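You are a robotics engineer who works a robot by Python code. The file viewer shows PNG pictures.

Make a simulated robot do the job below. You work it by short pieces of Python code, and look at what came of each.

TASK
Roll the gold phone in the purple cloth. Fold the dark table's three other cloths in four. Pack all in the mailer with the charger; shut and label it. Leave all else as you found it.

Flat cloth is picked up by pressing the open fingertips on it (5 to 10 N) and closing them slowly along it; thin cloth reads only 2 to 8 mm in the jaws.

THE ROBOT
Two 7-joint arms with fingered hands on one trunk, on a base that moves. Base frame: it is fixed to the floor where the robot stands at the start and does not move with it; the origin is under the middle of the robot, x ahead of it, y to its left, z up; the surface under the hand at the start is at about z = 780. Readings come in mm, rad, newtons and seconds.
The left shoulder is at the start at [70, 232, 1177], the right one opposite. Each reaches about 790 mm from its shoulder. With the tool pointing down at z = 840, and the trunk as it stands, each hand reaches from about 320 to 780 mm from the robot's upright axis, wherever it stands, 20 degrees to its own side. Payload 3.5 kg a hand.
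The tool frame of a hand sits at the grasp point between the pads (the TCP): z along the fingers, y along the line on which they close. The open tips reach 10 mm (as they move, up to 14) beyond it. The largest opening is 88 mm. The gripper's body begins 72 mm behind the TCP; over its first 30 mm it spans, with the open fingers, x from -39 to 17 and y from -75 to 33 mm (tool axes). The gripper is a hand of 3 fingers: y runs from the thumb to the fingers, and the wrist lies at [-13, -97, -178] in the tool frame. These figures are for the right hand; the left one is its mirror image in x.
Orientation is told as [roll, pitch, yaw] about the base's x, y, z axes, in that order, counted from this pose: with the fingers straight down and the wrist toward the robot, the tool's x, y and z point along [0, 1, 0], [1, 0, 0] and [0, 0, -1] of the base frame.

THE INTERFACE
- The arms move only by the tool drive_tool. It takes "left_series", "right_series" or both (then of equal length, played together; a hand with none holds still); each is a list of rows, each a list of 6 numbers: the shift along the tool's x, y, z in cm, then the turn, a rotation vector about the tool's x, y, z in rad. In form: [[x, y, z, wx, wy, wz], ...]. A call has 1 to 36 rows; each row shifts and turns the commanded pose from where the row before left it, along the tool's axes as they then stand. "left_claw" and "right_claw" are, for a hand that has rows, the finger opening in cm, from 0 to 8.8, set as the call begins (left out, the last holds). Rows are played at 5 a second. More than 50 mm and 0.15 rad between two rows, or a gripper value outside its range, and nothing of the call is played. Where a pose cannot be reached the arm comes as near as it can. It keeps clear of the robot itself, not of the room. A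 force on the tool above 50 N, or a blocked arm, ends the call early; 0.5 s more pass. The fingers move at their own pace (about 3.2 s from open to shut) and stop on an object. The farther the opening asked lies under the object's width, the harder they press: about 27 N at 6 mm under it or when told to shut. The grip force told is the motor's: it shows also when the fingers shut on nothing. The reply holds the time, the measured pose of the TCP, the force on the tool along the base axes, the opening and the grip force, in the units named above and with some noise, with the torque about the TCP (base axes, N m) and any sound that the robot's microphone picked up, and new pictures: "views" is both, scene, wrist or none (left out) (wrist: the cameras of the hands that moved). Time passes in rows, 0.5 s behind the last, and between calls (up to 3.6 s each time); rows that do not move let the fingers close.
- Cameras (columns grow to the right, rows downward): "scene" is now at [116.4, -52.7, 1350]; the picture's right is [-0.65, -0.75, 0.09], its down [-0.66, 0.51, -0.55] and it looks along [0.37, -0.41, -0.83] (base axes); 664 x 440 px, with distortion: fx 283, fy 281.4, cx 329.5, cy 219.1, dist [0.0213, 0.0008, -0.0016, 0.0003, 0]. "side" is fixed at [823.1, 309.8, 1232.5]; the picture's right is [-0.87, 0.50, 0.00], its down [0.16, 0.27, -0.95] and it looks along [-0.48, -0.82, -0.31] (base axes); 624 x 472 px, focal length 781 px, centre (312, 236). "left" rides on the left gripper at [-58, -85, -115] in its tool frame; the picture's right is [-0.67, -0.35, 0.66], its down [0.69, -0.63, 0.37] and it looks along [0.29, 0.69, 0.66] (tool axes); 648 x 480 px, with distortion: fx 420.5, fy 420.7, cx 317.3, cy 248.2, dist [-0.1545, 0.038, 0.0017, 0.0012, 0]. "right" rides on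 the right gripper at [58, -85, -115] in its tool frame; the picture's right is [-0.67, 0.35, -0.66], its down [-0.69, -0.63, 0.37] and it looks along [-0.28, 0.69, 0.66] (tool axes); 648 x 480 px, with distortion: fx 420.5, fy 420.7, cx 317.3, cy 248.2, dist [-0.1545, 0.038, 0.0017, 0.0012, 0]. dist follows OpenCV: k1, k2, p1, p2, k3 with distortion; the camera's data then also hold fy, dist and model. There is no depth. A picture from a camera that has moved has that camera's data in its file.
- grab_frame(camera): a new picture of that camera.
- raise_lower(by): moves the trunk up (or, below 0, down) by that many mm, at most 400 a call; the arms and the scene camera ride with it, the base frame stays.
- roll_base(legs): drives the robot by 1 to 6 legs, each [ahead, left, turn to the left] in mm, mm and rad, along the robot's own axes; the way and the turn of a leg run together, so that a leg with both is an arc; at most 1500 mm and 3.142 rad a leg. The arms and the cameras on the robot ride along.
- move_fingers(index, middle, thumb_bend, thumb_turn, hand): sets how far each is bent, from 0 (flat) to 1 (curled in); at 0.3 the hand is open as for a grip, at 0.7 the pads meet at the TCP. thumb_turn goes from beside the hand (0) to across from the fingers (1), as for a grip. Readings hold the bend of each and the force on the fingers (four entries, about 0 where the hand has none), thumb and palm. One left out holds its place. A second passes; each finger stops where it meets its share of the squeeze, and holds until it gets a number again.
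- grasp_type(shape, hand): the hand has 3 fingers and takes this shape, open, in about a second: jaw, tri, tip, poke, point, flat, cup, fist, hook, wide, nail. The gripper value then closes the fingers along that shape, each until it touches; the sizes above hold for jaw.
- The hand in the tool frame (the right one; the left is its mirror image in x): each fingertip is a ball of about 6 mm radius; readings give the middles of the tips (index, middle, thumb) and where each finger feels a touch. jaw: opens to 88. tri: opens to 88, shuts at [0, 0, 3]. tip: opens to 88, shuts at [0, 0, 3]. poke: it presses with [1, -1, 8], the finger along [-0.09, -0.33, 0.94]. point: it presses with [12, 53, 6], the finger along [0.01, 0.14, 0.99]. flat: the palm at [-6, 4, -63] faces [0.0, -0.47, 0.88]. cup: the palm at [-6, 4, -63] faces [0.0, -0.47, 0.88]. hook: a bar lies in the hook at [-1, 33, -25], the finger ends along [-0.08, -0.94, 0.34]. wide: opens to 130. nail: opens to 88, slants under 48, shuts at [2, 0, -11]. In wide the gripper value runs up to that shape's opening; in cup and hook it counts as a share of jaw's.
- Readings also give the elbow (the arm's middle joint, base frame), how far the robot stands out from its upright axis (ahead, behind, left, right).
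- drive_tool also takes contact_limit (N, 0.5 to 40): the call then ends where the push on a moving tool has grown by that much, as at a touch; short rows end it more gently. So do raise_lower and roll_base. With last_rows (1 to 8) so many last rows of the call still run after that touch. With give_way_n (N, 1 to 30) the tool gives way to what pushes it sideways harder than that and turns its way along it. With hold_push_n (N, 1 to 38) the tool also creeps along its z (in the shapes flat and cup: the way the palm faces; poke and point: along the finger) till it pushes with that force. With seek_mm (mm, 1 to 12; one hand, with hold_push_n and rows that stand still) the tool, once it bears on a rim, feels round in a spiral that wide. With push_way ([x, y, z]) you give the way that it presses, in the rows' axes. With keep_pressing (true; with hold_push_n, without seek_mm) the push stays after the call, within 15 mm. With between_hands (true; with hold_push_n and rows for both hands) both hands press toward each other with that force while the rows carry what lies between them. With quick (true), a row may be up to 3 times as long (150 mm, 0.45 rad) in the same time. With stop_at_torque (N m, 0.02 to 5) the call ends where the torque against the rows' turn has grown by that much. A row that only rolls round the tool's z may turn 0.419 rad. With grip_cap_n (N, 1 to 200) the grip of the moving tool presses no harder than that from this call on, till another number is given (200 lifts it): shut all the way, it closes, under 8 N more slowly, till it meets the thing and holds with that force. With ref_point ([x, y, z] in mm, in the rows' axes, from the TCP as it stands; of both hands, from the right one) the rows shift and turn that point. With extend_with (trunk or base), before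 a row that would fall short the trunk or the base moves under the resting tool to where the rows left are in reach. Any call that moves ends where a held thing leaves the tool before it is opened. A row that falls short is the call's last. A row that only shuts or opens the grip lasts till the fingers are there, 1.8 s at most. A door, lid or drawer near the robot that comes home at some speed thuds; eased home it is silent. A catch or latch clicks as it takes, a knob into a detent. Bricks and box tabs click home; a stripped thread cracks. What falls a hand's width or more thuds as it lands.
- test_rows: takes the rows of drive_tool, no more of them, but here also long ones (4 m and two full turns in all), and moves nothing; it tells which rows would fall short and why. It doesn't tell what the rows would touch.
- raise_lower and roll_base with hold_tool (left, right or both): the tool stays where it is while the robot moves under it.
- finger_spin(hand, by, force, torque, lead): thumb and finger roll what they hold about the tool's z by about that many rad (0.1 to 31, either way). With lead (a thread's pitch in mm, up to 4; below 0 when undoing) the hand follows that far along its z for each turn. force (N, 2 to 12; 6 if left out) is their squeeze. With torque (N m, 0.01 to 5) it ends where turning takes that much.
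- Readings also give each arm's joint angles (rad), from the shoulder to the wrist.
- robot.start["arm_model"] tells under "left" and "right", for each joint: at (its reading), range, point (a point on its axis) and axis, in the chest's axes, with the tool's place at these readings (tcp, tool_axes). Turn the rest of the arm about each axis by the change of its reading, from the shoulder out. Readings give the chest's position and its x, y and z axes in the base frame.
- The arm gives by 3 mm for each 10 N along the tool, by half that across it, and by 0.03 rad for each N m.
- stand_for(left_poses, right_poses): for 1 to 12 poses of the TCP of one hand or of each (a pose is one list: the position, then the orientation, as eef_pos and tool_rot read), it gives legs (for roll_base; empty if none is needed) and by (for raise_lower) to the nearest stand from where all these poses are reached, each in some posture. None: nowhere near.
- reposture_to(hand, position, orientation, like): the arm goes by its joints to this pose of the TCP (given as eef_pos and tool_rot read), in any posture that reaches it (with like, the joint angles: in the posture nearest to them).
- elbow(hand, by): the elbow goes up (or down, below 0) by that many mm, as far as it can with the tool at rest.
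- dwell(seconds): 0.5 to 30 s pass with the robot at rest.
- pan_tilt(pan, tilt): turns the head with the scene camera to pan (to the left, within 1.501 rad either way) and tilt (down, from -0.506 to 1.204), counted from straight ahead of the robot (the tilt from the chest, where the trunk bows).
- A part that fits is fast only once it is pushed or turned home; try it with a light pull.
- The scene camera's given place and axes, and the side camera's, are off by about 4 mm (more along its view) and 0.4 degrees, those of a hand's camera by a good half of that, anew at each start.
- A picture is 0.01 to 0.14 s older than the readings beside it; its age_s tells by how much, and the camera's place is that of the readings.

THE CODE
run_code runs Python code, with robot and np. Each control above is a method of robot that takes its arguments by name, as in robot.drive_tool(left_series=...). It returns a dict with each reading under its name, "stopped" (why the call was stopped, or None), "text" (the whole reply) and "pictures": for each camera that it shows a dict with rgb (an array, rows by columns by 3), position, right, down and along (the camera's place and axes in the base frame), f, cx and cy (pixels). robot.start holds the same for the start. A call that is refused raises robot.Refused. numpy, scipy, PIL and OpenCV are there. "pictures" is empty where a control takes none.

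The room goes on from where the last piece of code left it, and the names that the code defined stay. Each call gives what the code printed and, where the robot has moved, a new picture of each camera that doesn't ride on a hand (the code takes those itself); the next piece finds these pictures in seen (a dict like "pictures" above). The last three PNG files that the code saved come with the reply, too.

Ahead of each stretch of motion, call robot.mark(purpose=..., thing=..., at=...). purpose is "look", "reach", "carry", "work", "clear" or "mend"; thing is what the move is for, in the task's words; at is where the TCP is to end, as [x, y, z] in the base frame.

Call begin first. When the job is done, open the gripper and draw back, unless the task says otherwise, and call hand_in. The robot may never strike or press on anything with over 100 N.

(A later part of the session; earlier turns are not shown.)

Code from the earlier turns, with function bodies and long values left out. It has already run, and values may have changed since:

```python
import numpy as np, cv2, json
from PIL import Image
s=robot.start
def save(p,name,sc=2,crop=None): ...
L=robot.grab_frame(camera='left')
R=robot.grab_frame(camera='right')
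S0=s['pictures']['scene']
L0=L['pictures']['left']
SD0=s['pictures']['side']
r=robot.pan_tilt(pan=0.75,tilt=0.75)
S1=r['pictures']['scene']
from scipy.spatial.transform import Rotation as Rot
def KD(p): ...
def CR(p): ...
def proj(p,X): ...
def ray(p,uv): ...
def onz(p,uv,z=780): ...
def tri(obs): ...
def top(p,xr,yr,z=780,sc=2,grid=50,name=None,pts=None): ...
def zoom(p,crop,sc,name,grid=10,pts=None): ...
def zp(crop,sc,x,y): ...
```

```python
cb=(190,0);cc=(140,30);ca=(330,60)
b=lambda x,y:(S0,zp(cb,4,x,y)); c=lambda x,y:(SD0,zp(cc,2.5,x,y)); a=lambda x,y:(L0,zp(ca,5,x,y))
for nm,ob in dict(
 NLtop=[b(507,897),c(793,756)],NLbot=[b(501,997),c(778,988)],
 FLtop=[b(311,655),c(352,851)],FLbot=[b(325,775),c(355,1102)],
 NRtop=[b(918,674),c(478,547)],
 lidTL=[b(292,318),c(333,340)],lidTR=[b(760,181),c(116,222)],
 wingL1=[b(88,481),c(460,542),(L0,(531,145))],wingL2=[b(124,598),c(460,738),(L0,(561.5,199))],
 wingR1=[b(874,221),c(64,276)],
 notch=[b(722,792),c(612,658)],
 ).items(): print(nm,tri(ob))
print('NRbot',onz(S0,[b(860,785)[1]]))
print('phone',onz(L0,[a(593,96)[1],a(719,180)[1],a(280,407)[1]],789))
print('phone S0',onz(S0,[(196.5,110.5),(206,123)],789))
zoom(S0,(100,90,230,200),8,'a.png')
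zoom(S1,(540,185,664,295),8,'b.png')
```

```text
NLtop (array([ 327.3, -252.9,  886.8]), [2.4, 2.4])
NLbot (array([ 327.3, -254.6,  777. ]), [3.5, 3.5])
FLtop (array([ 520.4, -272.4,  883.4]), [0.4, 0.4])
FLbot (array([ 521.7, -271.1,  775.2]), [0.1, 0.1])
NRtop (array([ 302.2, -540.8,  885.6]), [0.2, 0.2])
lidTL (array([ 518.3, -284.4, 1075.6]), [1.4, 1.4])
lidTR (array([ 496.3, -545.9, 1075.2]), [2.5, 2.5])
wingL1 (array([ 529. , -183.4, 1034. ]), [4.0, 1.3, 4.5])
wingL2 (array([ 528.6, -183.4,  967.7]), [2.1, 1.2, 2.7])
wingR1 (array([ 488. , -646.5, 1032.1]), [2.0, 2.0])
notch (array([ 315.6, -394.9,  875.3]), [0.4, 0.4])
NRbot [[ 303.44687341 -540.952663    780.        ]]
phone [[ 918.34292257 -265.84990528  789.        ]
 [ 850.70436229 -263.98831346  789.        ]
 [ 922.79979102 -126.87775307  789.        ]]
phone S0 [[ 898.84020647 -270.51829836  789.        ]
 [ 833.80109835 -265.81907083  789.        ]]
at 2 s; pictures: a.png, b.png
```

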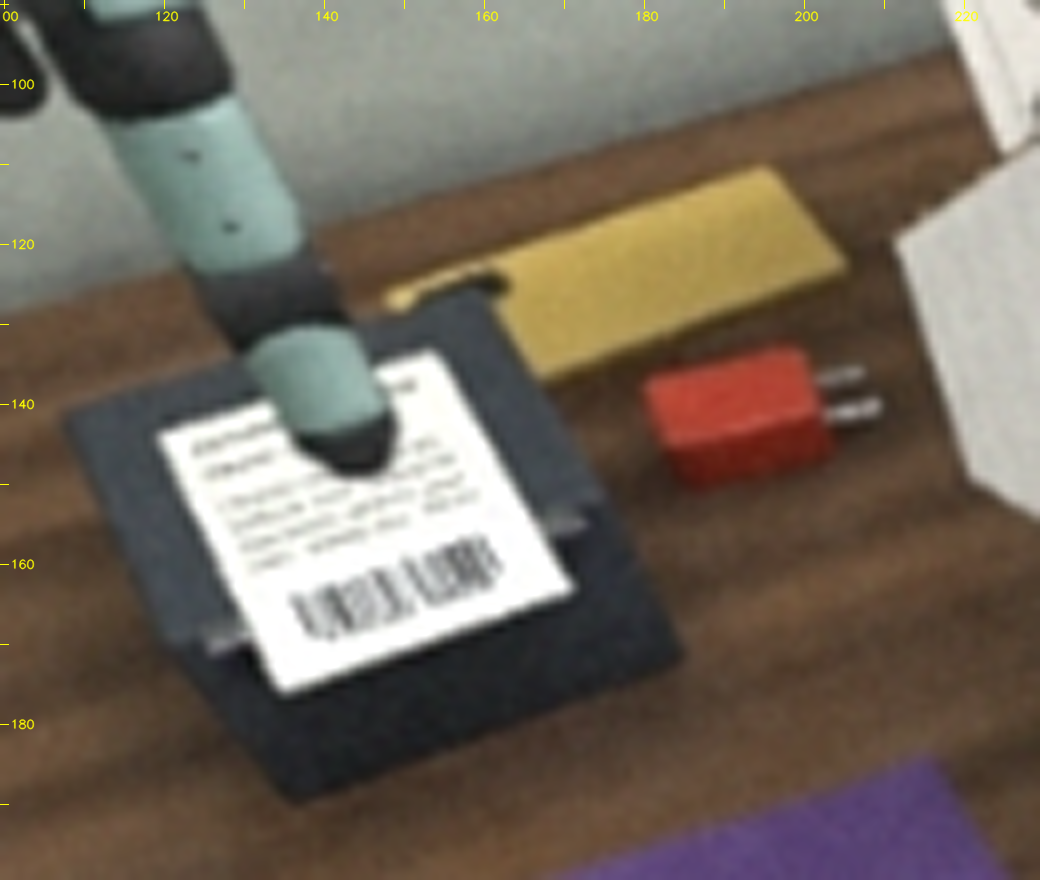

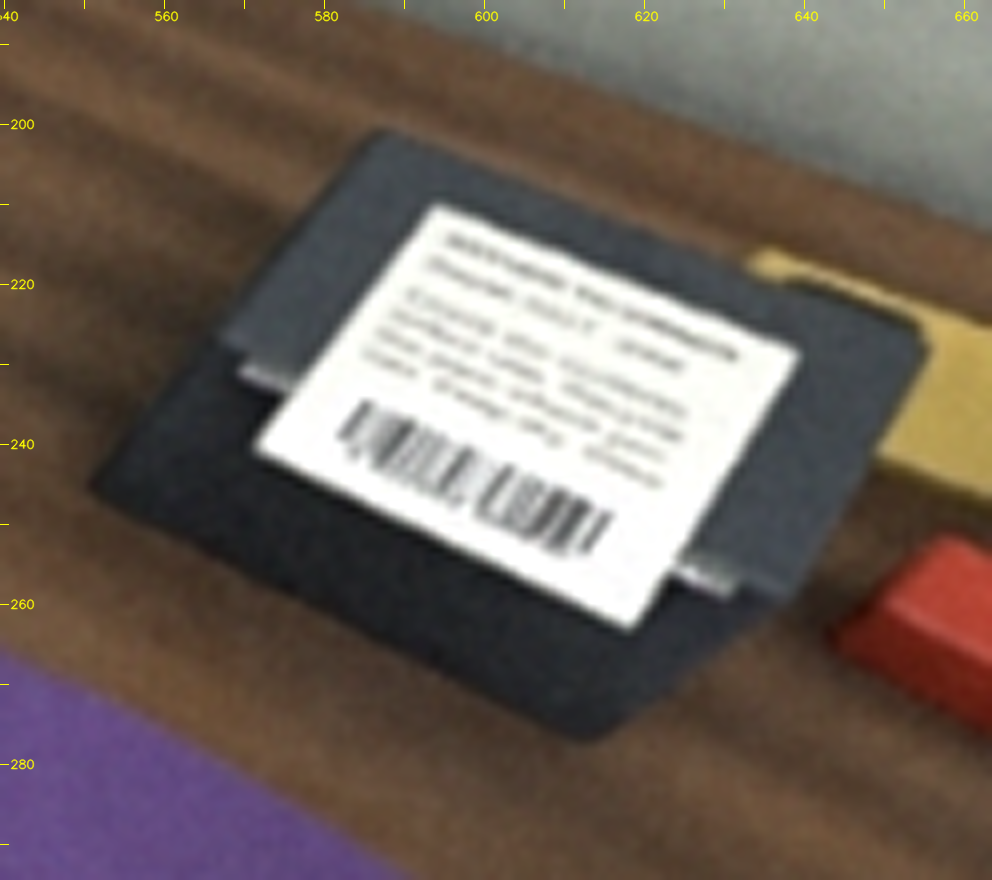

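```python
d=lambda x,y:(S0,zp((100,90),8,x,y)); e=lambda x,y:(S1,zp((540,185),8,x,y))
for nm,ob in dict(
 labNL=[a(307,999),d(283,695),e(254,447)],labNR=[a(559,790),d(577,590),e(630,633)],
 labFL=[a(136,701),d(157,433),e(437,204)],labFR=[a(348,511),d(434,350),e(801,354)],
 dispNLbot=[a(345,1048),d(294,804),e(88,486)],dispNRbot=[a(685,772),d(684,658),e(590,745)],
 dispNLtop=[a(195,952),d(168,642),e(219,337)],dispFLtop=[a(58,693),d(60,413),e(378,127)],dispFRtop=[a(368,410),e(930,340)],
 chNLtop=[a(598,503),d(668,447),e(868,595)],chFLtop=[a(550,432),d(643,381),e(940,533)],chFRtop=[a(697,322),d(800,346)],chNLbot=[a(630,540),d(690,491),e(828,637)],
 phFL=[a(280,407),d(383,296),e(765,249)],phFR=[a(593,96),d(768,165)],phNR=[a(719,180),d(850,267)]
 ).items(): print(nm,tri(ob))
top(L0,(700,1050),(-400,100),z=788,sc=2.5,name='a.png')
top(S1,(700,1100),(-300,700),z=780,sc=1.3,name='b.png')
zoom(L0,(440,0,648,160),5,'c.png')
```

```text
labNL (array([689.4, -34.3, 845.7]), [4.6, 5.2, 0.6])
labNR (array([ 687.4, -112.7,  840.1]), [4.9, 4.7, 0.2])
labFL (array([803.2, -45.4, 848.9]), [5.0, 5.4, 0.8])
labFR (array([ 802. , -122.8,  843.8]), [4.7, 4.6, 0.1])
dispNLbot (array([724.6, -17.8, 774.9]), [3.6, 5.3, 1.7])
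dispNRbot (array([ 719.6, -136.2,  768. ]), [3.1, 3.5, 0.7])
dispNLtop (array([724.9, -17.9, 845.4]), [5.1, 5.3, 0.8])
dispFLtop (array([834.6, -27.3, 843.3]), [5.6, 5.6, 0.8])
dispFRtop (array([ 826.4, -143.5,  844.3]), [1.8, 1.8])
chNLtop (array([ 804.5, -173.8,  775.4]), [3.3, 4.1, 1.2])
chFLtop (array([ 830.5, -180.1,  782.7]), [4.0, 4.2, 0.5])
chFRtop (array([ 835.2, -235. ,  767.2]), [4.2, 4.2])
chNLbot (array([ 795.4, -173. ,  764. ]), [3.4, 4.4, 1.8])
phFL (array([ 931.1, -130.7,  776.3]), [5.8, 5.5, 0.6])
phFR (array([ 983.6, -287.2,  732.1]), [4.2, 4.2])
phNR (array([ 908.7, -284.3,  731.9]), [3.1, 3.1])
at 2 s; pictures: a.png, b.png, c.png
```

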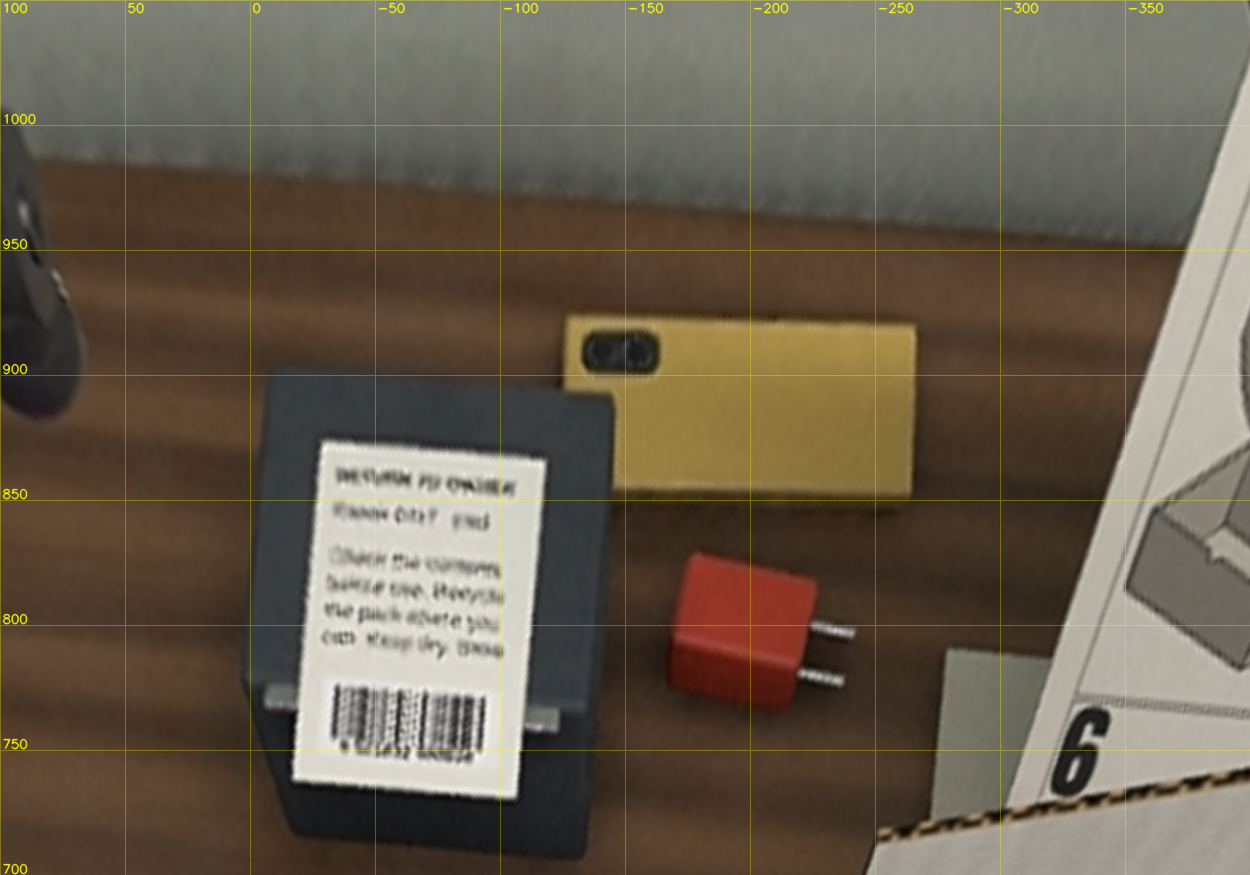

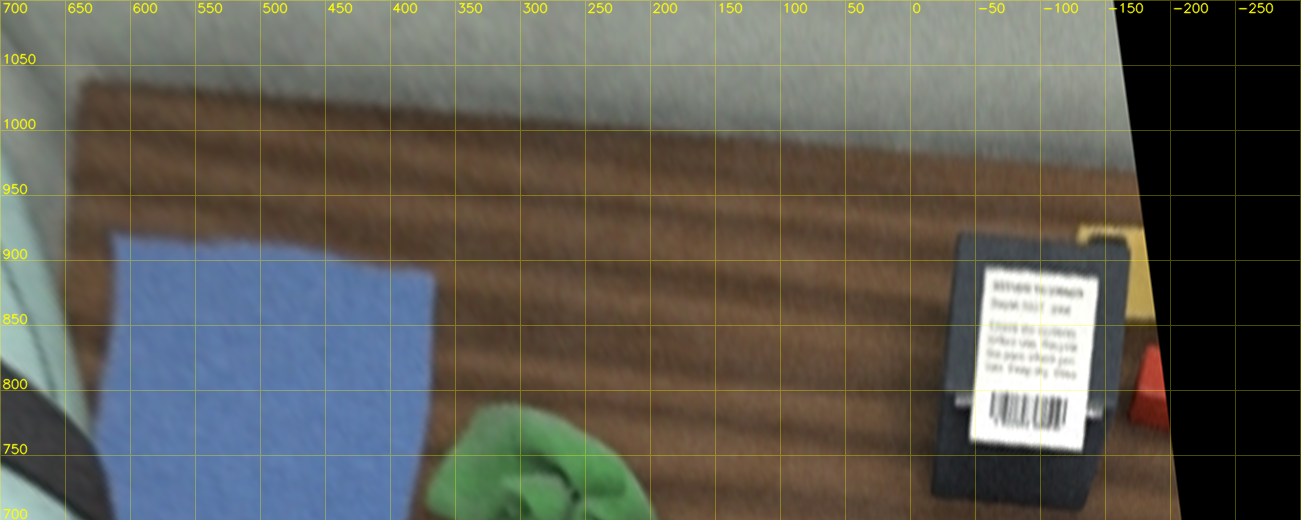

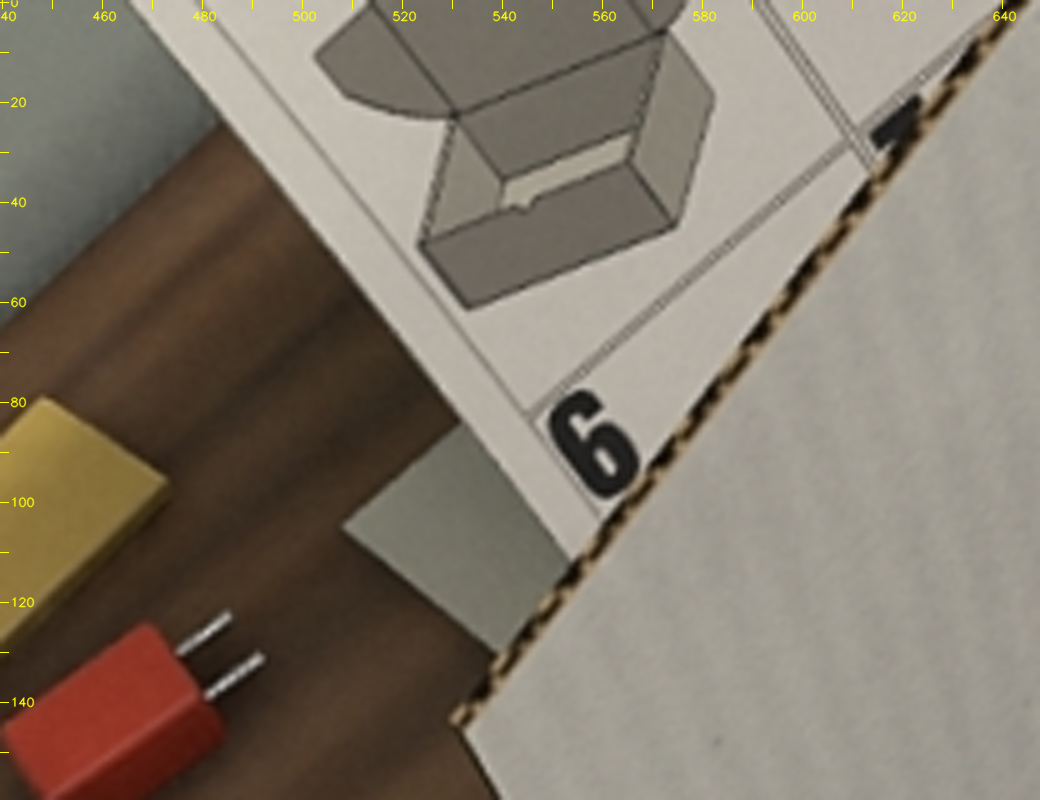

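```python
print('wall-floor',onz(S1,[(243,337),(280,309),(316,282)],0))
print('leg foot',onz(S1,[(303,310)],0), onz(S0,[(398,271),(421,255)],0))
print('table corner',onz(S1,[(392,112)],780),onz(S0,[(490,170)],780))
R0m=np.array([[0,1,0],[1,0,0],[0,0,-1.]]).T
def Rm(rpy): return Rot.from_euler('xyz',rpy).as_matrix()@R0m
def rpy_of(R): return Rot.from_matrix(R@R0m.T).as_euler('xyz')
for h,poses in (('right',[[888,-190,790,0,0,0]]),('left',[[888,-190,790,0,0,0]]),('right',[[888,-190,790,0,0,0],[400,-50,790,0,0,0]]),('left',[[888,-190,790,0,0,0],[420,-50,790,0,0,0]])):
    q=robot.stand_for(**{h+'_poses':poses}); print(h,q['text'])
print(r['text'])
```

```text
wall-floor [[104.55514137 778.77852791   0.        ]
 [314.70634669 748.34247228   0.        ]
 [543.69281427 714.17978222   0.        ]]
leg foot [[388.05586712 653.81275636   0.        ]] [[ 247.79477774 -794.28567492    0.        ]
 [ 230.28907057 -965.40689242    0.        ]]
table corner [[1034.76001455  633.10205752  780.        ]] [[ 212.46750037 -817.12076744  780.        ]]
right legs: [[150.0, 0.0, 0.0], [0.0, 0.0, 0.524]]
by: -100.0
left legs: [[150.0, -150.0, 0.0], [0.0, 0.0, -0.524]]
by: -100.0
right legs: [[75.0, -150.0, 0.0], [0.0, 0.0, 1.047]]
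by: 0.0
left legs: [[150.0, -450.0, 0.0], [0.0, 0.0, -0.262]]
by: -100.0
time_s: 2.0
left_eef_pos: [463.6, -65.3, 1132.8]
left_tool_rot: [0.0, 0.002, 0.002]
left_wrist_force: [-0.7, 0.4, 0.2]
left_torque: [-0.02, -0.04, -0.05]
left_grip_width: 87.6
left_grip_force: 0.1
left_shape: jaw
left_bend: [0.3, 0.3, 0.3, 0.97]
left_finger forces: [0.0, 0.1, 0.0, 0.0, 0.0, 0.0]
left_fingertips: [[-4.6, 49.8, 1.2], [9.2, 50.5, 3.7], [-0.2, -49.6, 0.7]]
left_joint angles: [1.977, 0.527, -1.18, 1.707, 1.969, -2.084, 2.279]
left_elbow: [356.0, 234.0, 1276.0]
right_eef_pos: [355.0, -407.8, 967.1]
right_tool_rot: [0.002, 0.004, 0.0]
right_wrist_force: [0.0, 0.1, 0.8]
right_torque: [0.06, 0.05, 0.02]
right_grip_width: 87.6
right_grip_force: 0.1
right_shape: jaw
right_bend: [0.3, 0.3, 0.3, 0.97]
right_finger forces: [0.1, 0.1, 0.0, 0.0, 0.0, 0.0]
right_fingertips: [[4.2, 48.8, 2.4], [-9.3, 49.4, 2.5], [0.0, -49.6, 1.6]]
right_joint angles: [0.209, 2.419, -0.682, 2.386, 0.654, -0.227, 1.707]
right_elbow: [74.0, -453.0, 1367.0]
trunk travel left (down, up): [-234.0, 221.0]
robot x, y, heading: [-2.4, -2.5, -0.004]
stands out: [530.0, 230.0, 310.0, 530.0]
chest position: [12.0, -1.7, 1157.0]
chest axes: [[0.9912, 0.0002, -0.1321], [0.0, 1.0, 0.0015], [0.1321, -0.0015, 0.9912]]
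head pan, tilt: [0.749, 0.75]
at 2 s; pictures: scene, side
```

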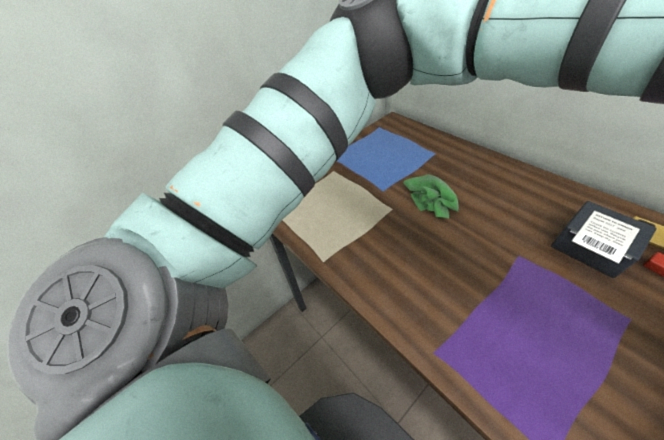

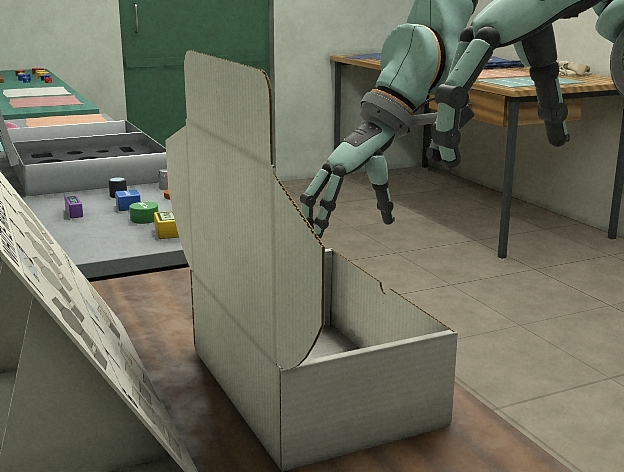

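```python
from scipy.interpolate import PchipInterpolator, CubicSpline
from scipy.spatial.transform import Slerp
ST={'r':r}
def upd(q):
    if 'left_eef_pos' in q: ST['r']=q
    return q
def cur(h):
    q=ST['r']; return np.array(q[h+'_eef_pos'],float),Rm(q[h+'_tool_rot'])
def show(q=None,hs=('left','right'),full=False):
    q=q or ST['r']
    print('t',q['time_s'],'stopped:',q['stopped'],'base',q['robot x, y, heading'],'out',q['stands out'])
    for h in hs:
        print(' ',h,q[h+'_eef_pos'],q[h+'_tool_rot'],'F',q[h+'_wrist_force'],'w',q[h+'_grip_width'],'gf',q[h+'_grip_force'],'ff',q[h+'_finger forces'],'elb',q[h+'_elbow'])
        if full: print('     tips',q[h+'_fingertips'],'q',q[h+'_joint angles'])
    known=('time_s','left_','right_','trunk travel','robot x','stands out','chest ','head pan')
    for l in q['text'].split('\n'):
        if l and not l.startswith(known): print('  >>',l)
def toR(o):
    o=np.array(o,float); return o if o.shape==(3,3) else Rm(o)
def plan(W,step=40,rstep=0.12,n=None,ease=True,start=None):
    # W: {hand:[(pos,rpy),...]} equal counts -> {hand:[(pos,R)...]} incl. start
    P={};Q={}
    for h,w in W.items():
        p0,R0_=(start or {}).get(h) or cur(h)
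        P[h]=[p0];Q[h]=[toR(R0_)]
        for p,o in w:
            P[h].append(np.array(p,float)); Q[h].append(Q[h][-1] if o is None else toR(o))
        P[h]=np.array(P[h])
    m=len(next(iter(P.values())))
    d=np.zeros(m-1)
    for h in W:
        for i in range(m-1):
            d[i]=max(d[i],np.linalg.norm(P[h][i+1]-P[h][i])/step,Rot.from_matrix(Q[h][i].T@Q[h][i+1]).magnitude()/rstep,1e-3)
    t=np.r_[0,np.cumsum(d)]
    N=n or max(2,int(np.ceil(t[-1]*(1.2 if ease else 1))))
    while True:
        u=np.linspace(0,1,N+1)
        if ease:
            a=min(0.5,max(1.5/N,0.12)); v=1/(1-a)
            u=np.where(u<a,v*u*u/(2*a),np.where(u>1-a,1-v*(1-u)**2/(2*a),v*(u-a/2)))
        tt=np.clip(u*t[-1],0,t[-1]); out={}; ok=True
        for h in W:
            pp=PchipInterpolator(t,P[h])(tt); rr=Slerp(t,Rot.from_matrix(np.array(Q[h])))(tt).as_matrix()
            out[h]=list(zip(pp,rr))
            for i in range(N):
                if np.linalg.norm(pp[i+1]-pp[i])>49 or Rot.from_matrix(rr[i].T@rr[i+1]).magnitude()>0.147: ok=False
        if ok: return out
        N+=1
def rows_of(tr):
    rows=[]
    for (p0,A),(p1,B) in zip(tr[:-1],tr[1:]):
        rows.append([float(x) for x in np.r_[A.T@(p1-p0)/10,Rot.from_matrix(A.T@B).as_rotvec()]])
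    return rows
def test(W,**k):
    T=plan(W,**k); q=robot.test_rows(**{h+'_series':rows_of(T[h])[:36] for h in T}); print(len(next(iter(T.values())))-1,'rows:',q['text']); return q
def go(W,claw=None,step=40,rstep=0.12,n=None,ease=True,start=None,still=0,quiet=False,**kw):
    T=plan(W,step,rstep,n,ease,start); RW={h:rows_of(T[h])+[[0.]*6]*still for h in T}
    N=len(next(iter(RW.values()))); k=int(np.ceil(N/36)); c=int(np.ceil(N/k))
    for i in range(0,N,c):
        a={h+'_series':RW[h][i:i+c] for h in RW}
        if claw and i==0:
            for h,v in claw.items(): a[h+'_claw']=v
        q=upd(robot.drive_tool(**a,**kw))
        if q['stopped']: break
    if not quiet: show(q,tuple(W))
    return q
def hold(hs,n,claw=None,quiet=False,**kw):
    a={h+'_series':[[0.]*6]*n for h in hs}
    for h,v in (claw or {}).items(): a[h+'_claw']=v
    q=upd(robot.drive_tool(**a,**kw))
    if not quiet: show(q,hs,True)
    return q
def pic(c): return robot.grab_frame(camera=c)['pictures'][c]
AM=s['arm_model']
def fk(h,q):
    m=AM[h]; R=np.eye(3); t=np.zeros(3); pts=[];axs=[]
    for i in range(7):
        p=R@np.array(m['point'][i])+t; ax=R@np.array(m['axis'][i]); ax/=np.linalg.norm(ax)
        pts.append(p);axs.append(ax)
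        Ri=Rot.from_rotvec(ax*(q[i]-m['at'][i])).as_matrix()
        R=Ri@R; t=Ri@(t-p)+p
    return R@np.array(m['tcp'])+t, R@np.array(m['tool_axes']).T, np.array(pts), np.array(axs)
def chest(q=None):
    q=q or ST['r']; return np.array(q['chest position']),np.array(q['chest axes']).T
def armpts(h,q=None):
    q=q or ST['r']; c,C=chest(q); p,R,pts,_=fk(h,q[h+'_joint angles'])
    return (np.vstack([pts,p])@C.T+c).round()
print(armpts('left'));print(armpts('right'))
q=test({'left':[((490,10,900),(0,0,-0.1)),((490,15,790),None),((505,200,790),None)]})
print(q.keys())
```

```text
[[  49.  173. 1153.]
 [  70.  232. 1177.]
 [ 156.  241. 1205.]
 [ 356.  234. 1276.]
 [ 377.  142. 1294.]
 [ 364.  -51. 1313.]
 [ 397.  -51. 1269.]
 [ 460.  -64. 1135.]]
[[  49. -173. 1153.]
 [  53. -240. 1153.]
 [  52. -300. 1220.]
 [  74. -452. 1367.]
 [ 144. -457. 1302.]
 [ 256. -419. 1148.]
 [ 289. -419. 1104.]
 [ 353. -406.  970.]]
18 rows: every row is in reach
left fingertips at the last pose, as now bent (base frame): [[553.0, 191.0, 789.0], [555.0, 205.0, 788.0], [455.0, 206.0, 790.0]]
dict_keys(['stopped', 'text', 'every row is in reach', 'left fingertips at the last pose, as now bent (base frame)', 'pictures'])
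at 2 s; pictures: scene, side
```

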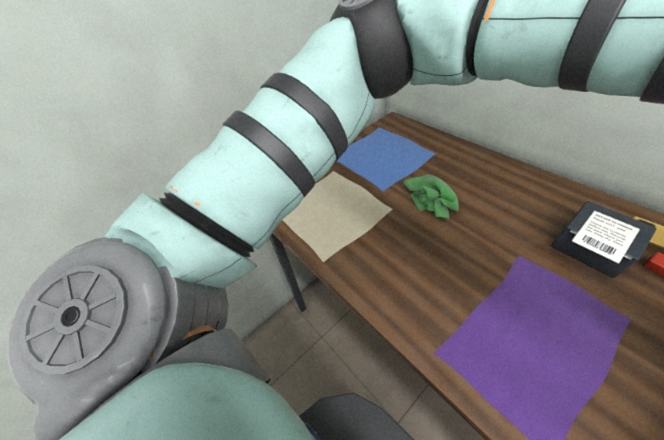

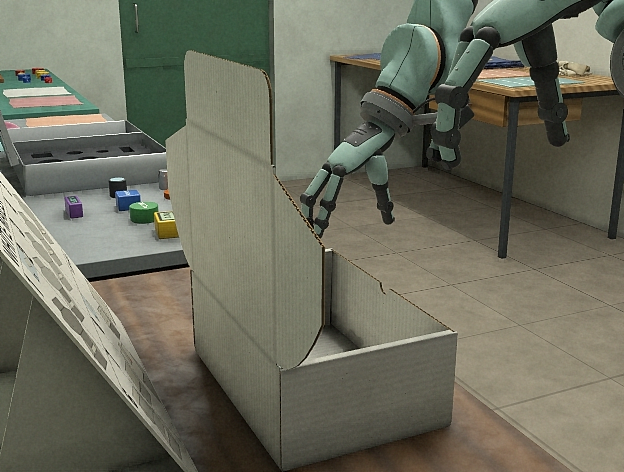

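```python
robot.mark(purpose="reach",thing="purple cloth",at=[492,10,790])
q=go({'left':[((488,0,920),(0,-0.03,-0.1)),((492,10,806),None)]})
q=go({'left':[((492,10,780),None)]},step=5,ease=False,contact_limit=5)
q=upd(robot.pan_tilt(pan=0.1,tilt=0.95)); show(q,('left',),True)
S2=q['pictures']['scene']; save(S2,'a.png',2); L1=pic('left'); save(L1,'b.png',1.5)
```

```text
t 5.3 stopped: None base [-2.4, -2.5, -0.004] out [560.0, 230.0, 370.0, 530.0]
  left [491.7, 10.6, 808.3] [0.002, -0.033, -0.103] F [-0.2, 0.3, 0.3] w 87.6 gf 0.0 ff [0.0, 0.0, 0.1, 0.1, 0.0, 0.0] elb [339.0, 310.0, 1049.0]
  >> left joints allow a turn about the tool's z of: [1.047, -0.873]
t 6.9 stopped: stopped in row 6 (left hand): the force on the tool changed by as much as was asked; the commanded pose now lies on the row's line, as far along as the tool got base [-2.4, -2.5, -0.004] out [560.0, 230.0, 360.0, 530.0]
  left [492.0, 9.9, 789.6] [0.002, -0.03, -0.103] F [-0.9, 0.8, 0.5] w 88.0 gf 0.1 ff [0.0, 0.1, 0.0, 0.1, 0.1, 0.1] elb [335.0, 307.0, 1038.0]
  >> left joints allow a turn about the tool's z of: [1.047, -1.222]
  >> stopped in row 6 (left hand): the force on the tool changed by as much as was asked; the commanded pose now lies on the row's line, as far along as the tool got
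t 8.4 stopped: None base [-2.4, -2.5, -0.004] out [560.0, 230.0, 360.0, 530.0]
  left [491.7, 9.9, 789.5] [0.002, -0.031, -0.103] F [-0.9, 0.7, 0.4] w 82.0 gf 0.0 ff [0.0, 0.0, 0.0, 0.0, 0.0, 0.1] elb [335.0, 307.0, 1038.0]
     tips [[-4.6, 49.8, 1.2], [9.2, 50.5, 3.7], [0.0, -49.8, 1.8]] q [1.192, 0.527, -1.426, 1.717, 0.869, -1.524, 1.99]
at 10 s; pictures: scene, side, a.png, b.png
```

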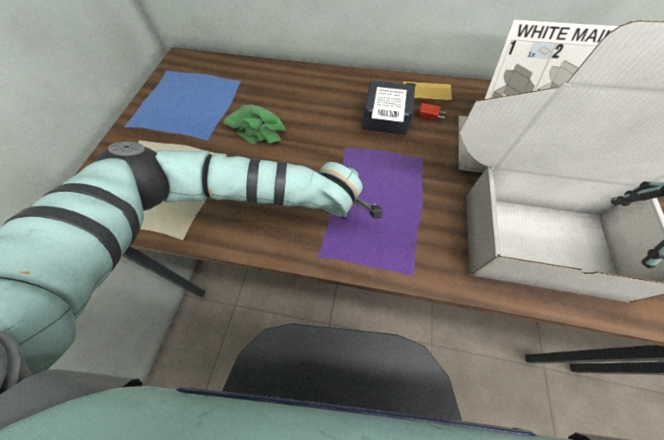

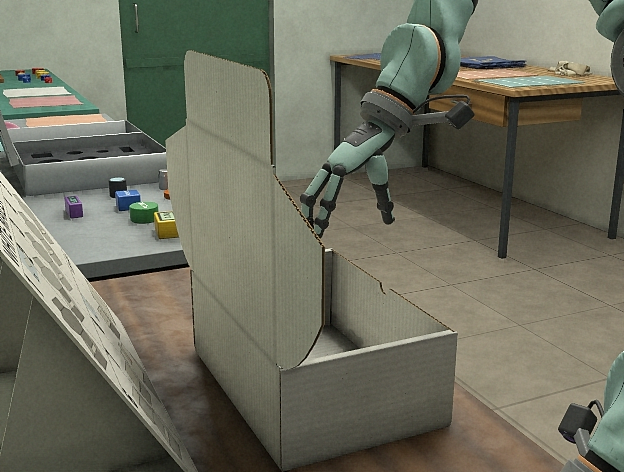

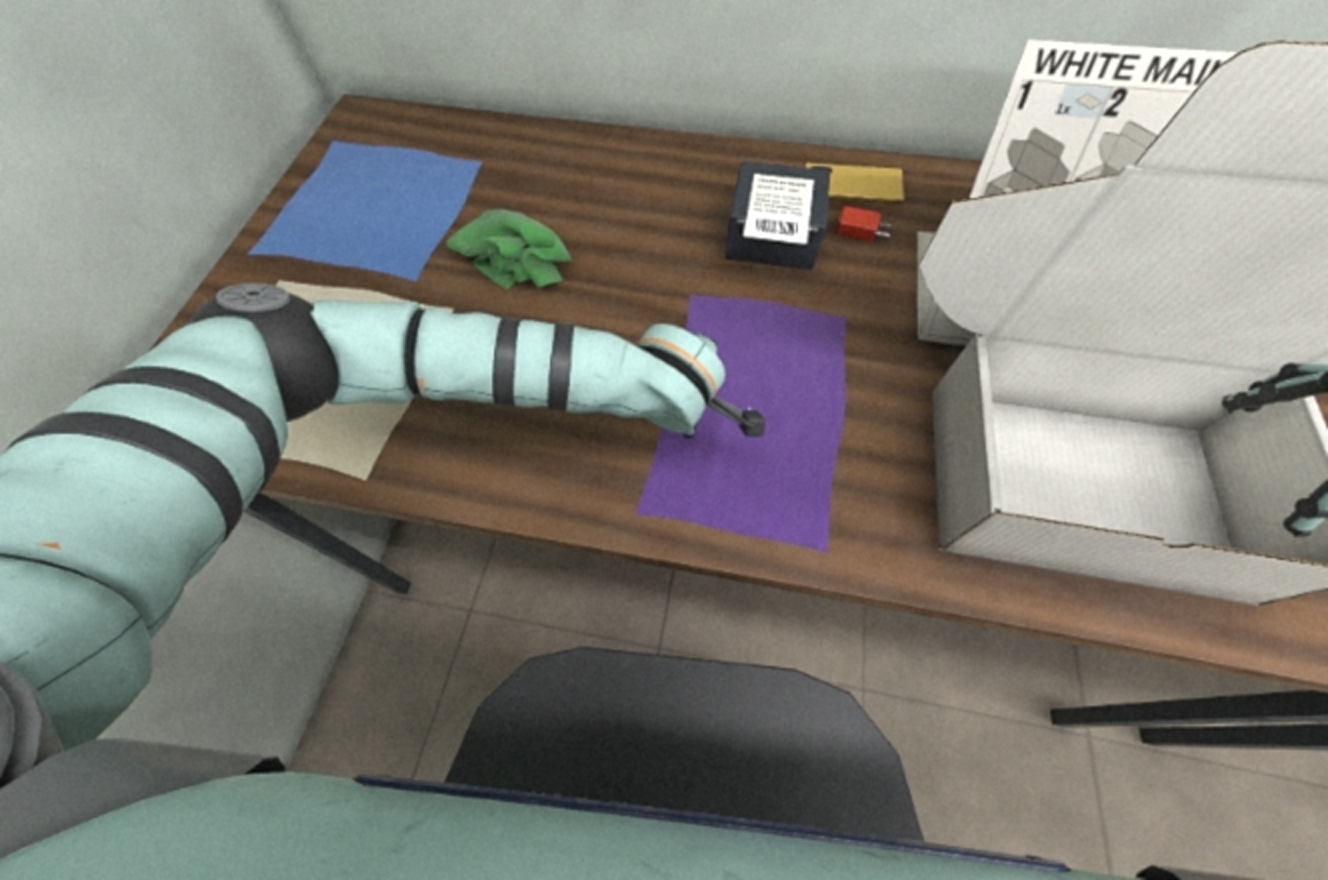

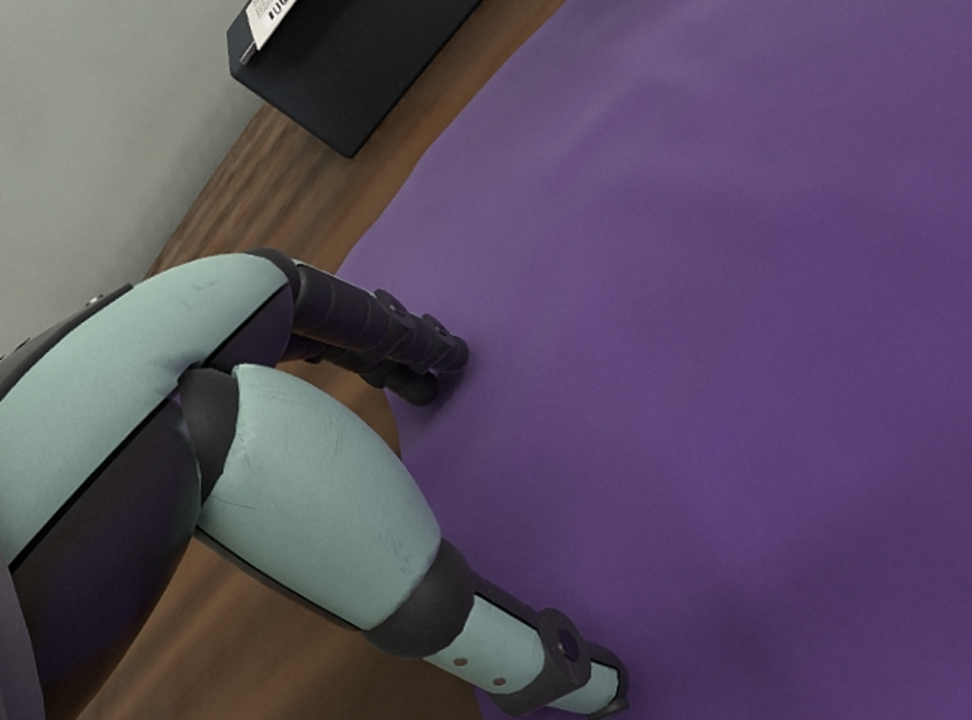

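```python
robot.mark(purpose="work",thing="purple cloth",at=[488,170,789])
q=hold(('left',),3,hold_push_n=5,keep_pressing=True)
p,Rr=cur('left')
q=go({'left':[((488,170,p[2]),None)]},step=16,hold_push_n=5)
S3=pic('scene'); top(S3,(250,950),(-300,700),sc=1.3,name='a.png'); save(pic('left'),'b.png',1.5)
```

```text
t 10.7 stopped: None base [-2.4, -2.5, -0.004] out [560.0, 230.0, 360.0, 530.0]
  left [491.3, 9.9, 788.5] [0.002, -0.03, -0.103] F [-1.4, 0.5, 5.8] w 80.0 gf 0.1 ff [0.1, 0.1, 0.0, 0.0, 0.2, 0.0] elb [334.0, 306.0, 1037.0]
     tips [[-4.6, 49.8, 1.2], [9.2, 50.5, 3.7], [-0.3, -50.5, -0.7]] q [1.19, 0.525, -1.426, 1.712, 0.867, -1.52, 1.986]
  >> left joints allow a turn about the tool's z of: [1.047, -1.222]
t 13.8 stopped: None base [-2.4, -2.5, -0.004] out [550.0, 230.0, 500.0, 530.0]
  left [488.5, 170.2, 789.3] [0.002, -0.028, -0.101] F [-0.8, -1.0, 6.3] w 77.6 gf 0.0 ff [0.0, 0.0, 0.0, 0.0, 0.0, 0.1] elb [276.0, 437.0, 1072.0]
  >> left joints allow a turn about the tool's z of: [0.873, -1.047]
at 15 s; pictures: scene, side, a.png, b.png
```

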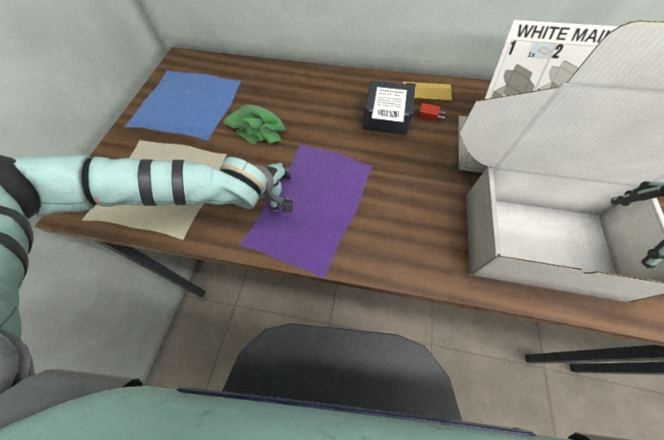

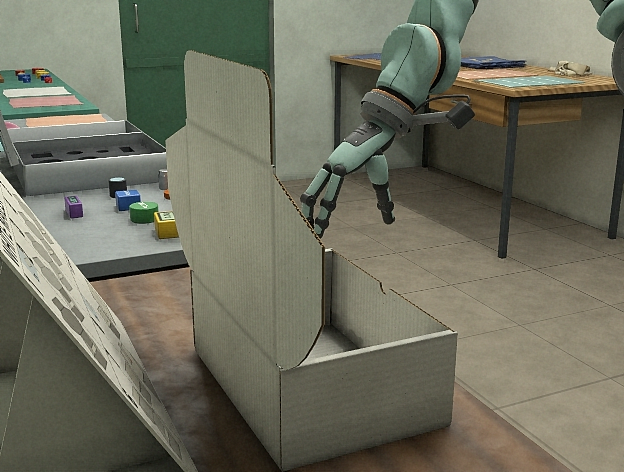

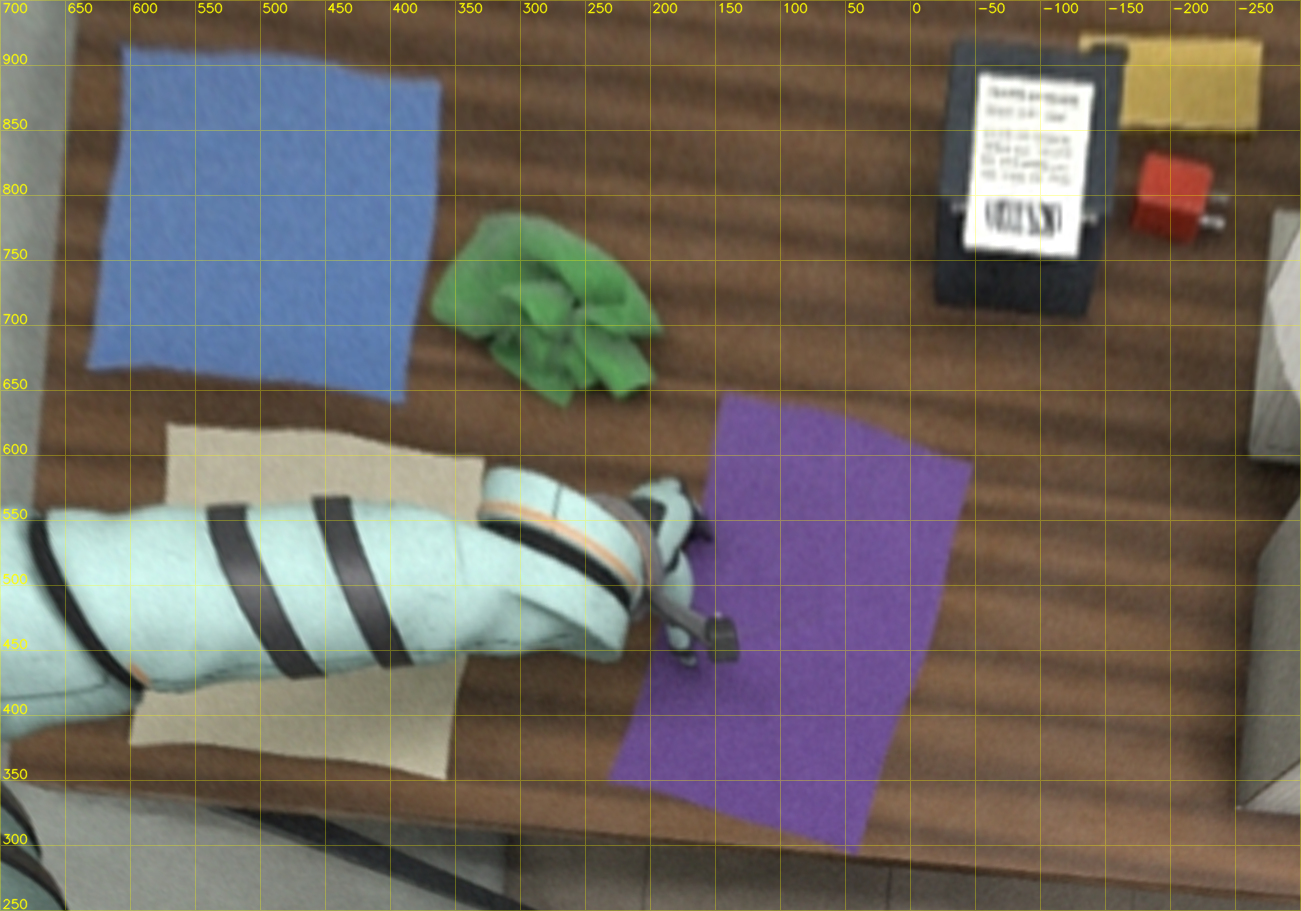

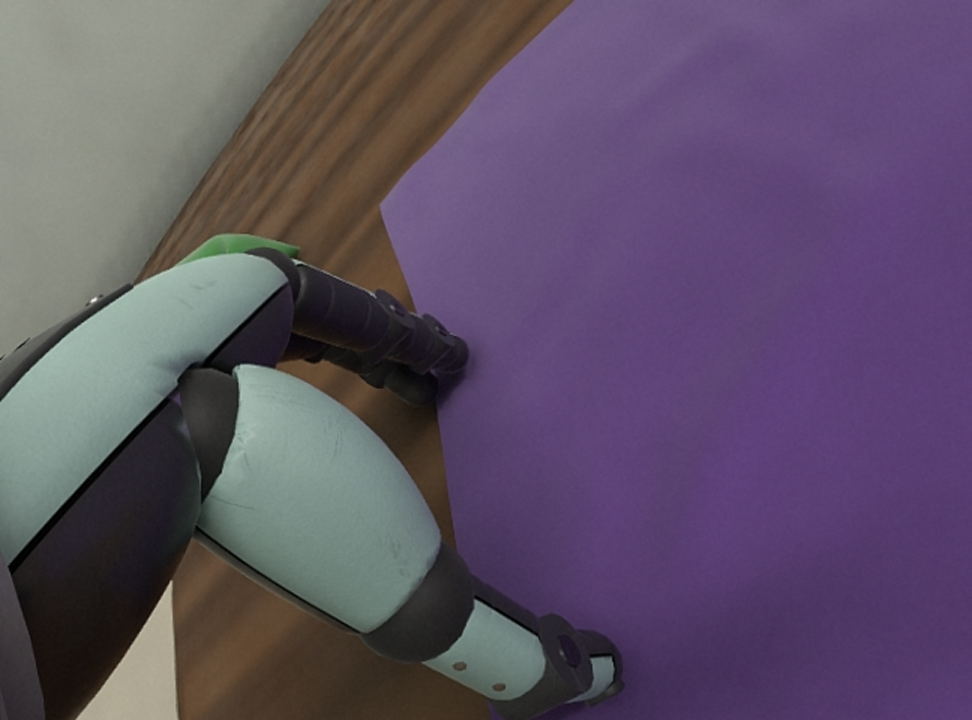

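```python
def base_to(x,y,th,**kw):
    x0,y0,t0=ST['r']['robot x, y, heading']; ph=th-t0
    d=np.array([[np.cos(t0),np.sin(t0)],[-np.sin(t0),np.cos(t0)]])@np.array([x-x0,y-y0])
    if abs(ph)>1e-4:
        V=np.array([[np.sin(ph),-(1-np.cos(ph))],[1-np.cos(ph),np.sin(ph)]])/ph; d=np.linalg.solve(V,d)
    q=upd(robot.roll_base(legs=[[float(d[0]),float(d[1]),float(ph)]],**kw)); show(q); return q
def ride(p,frm,to):
    def T(b): 
        M=np.eye(4); M[:3,:3]=Rot.from_euler('z',b[2]).as_matrix(); M[:2,3]=b[:2]; return M
    return (T(to)@np.linalg.inv(T(frm))@np.r_[p,1])[:3]
robot.mark(purpose="reach",thing="gold phone",at=[760,-70,960])
B1=(135,-160,-0.5)
pp=ride([760,-70,960],B1,ST['r']['robot x, y, heading']); print(pp)
q=go({'left':[((488,172,830),None),(pp,(0,0,0.4))]})
q=base_to(*B1)
S4=q['pictures']['scene']; L2=pic('left'); save(L2,'a.png',1.5); top(L2,(700,1000),(-350,50),z=788,sc=3,name='b.png')
print(armpts('left'))
```

```text
[504.45124952 374.09900539 960.        ]
t 18.4 stopped: None base [-2.4, -2.5, -0.004] out [560.0, 230.0, 590.0, 520.0]
  left [503.3, 375.1, 957.2] [-0.005, -0.002, 0.401] F [-1.3, 0.4, 0.5] w 85.6 gf 0.0 ff [0.1, 0.0, 0.0, 0.1, 0.0, 0.0] elb [181.0, 515.0, 1203.0]
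  >> left joints allow a turn about the tool's z of: [2.443, -1.047]
t 24.5 stopped: stopped in leg 1: the robot was blocked (the scanner: something stands in the base's way); the commanded pose is now the measured one base [110.3, -111.0, -0.38] out [560.0, 240.0, 590.0, 520.0]
  left [719.9, 47.0, 957.2] [-0.005, -0.002, 0.021] F [0.1, 1.6, 1.3] w 85.6 gf 0.1 ff [0.0, 0.0, 0.0, 0.0, 0.0, 0.0] elb [472.0, 297.0, 1203.0]
  right [292.1, -623.6, 967.6] [0.0, 0.004, -0.379] F [-0.6, 1.9, -0.4] w 87.6 gf 0.0 ff [0.0, 0.1, 0.0, 0.0, 0.0, 0.1] elb [14.0, -563.0, 1367.0]
  >> stops so far: 1
  >> stopped in leg 1: the robot was blocked (the scanner: something stands in the base's way); the commanded pose is now the measured one
[[ 223.   30. 1153.]
 [ 265.   82. 1163.]
 [ 321.  152. 1176.]
 [ 473.  298. 1203.]
 [ 538.  231. 1182.]
 [ 620.   61. 1136.]
 [ 654.   62. 1093.]
 [ 718.   49.  959.]]
at 24 s; pictures: scene, side, a.png, b.png
```

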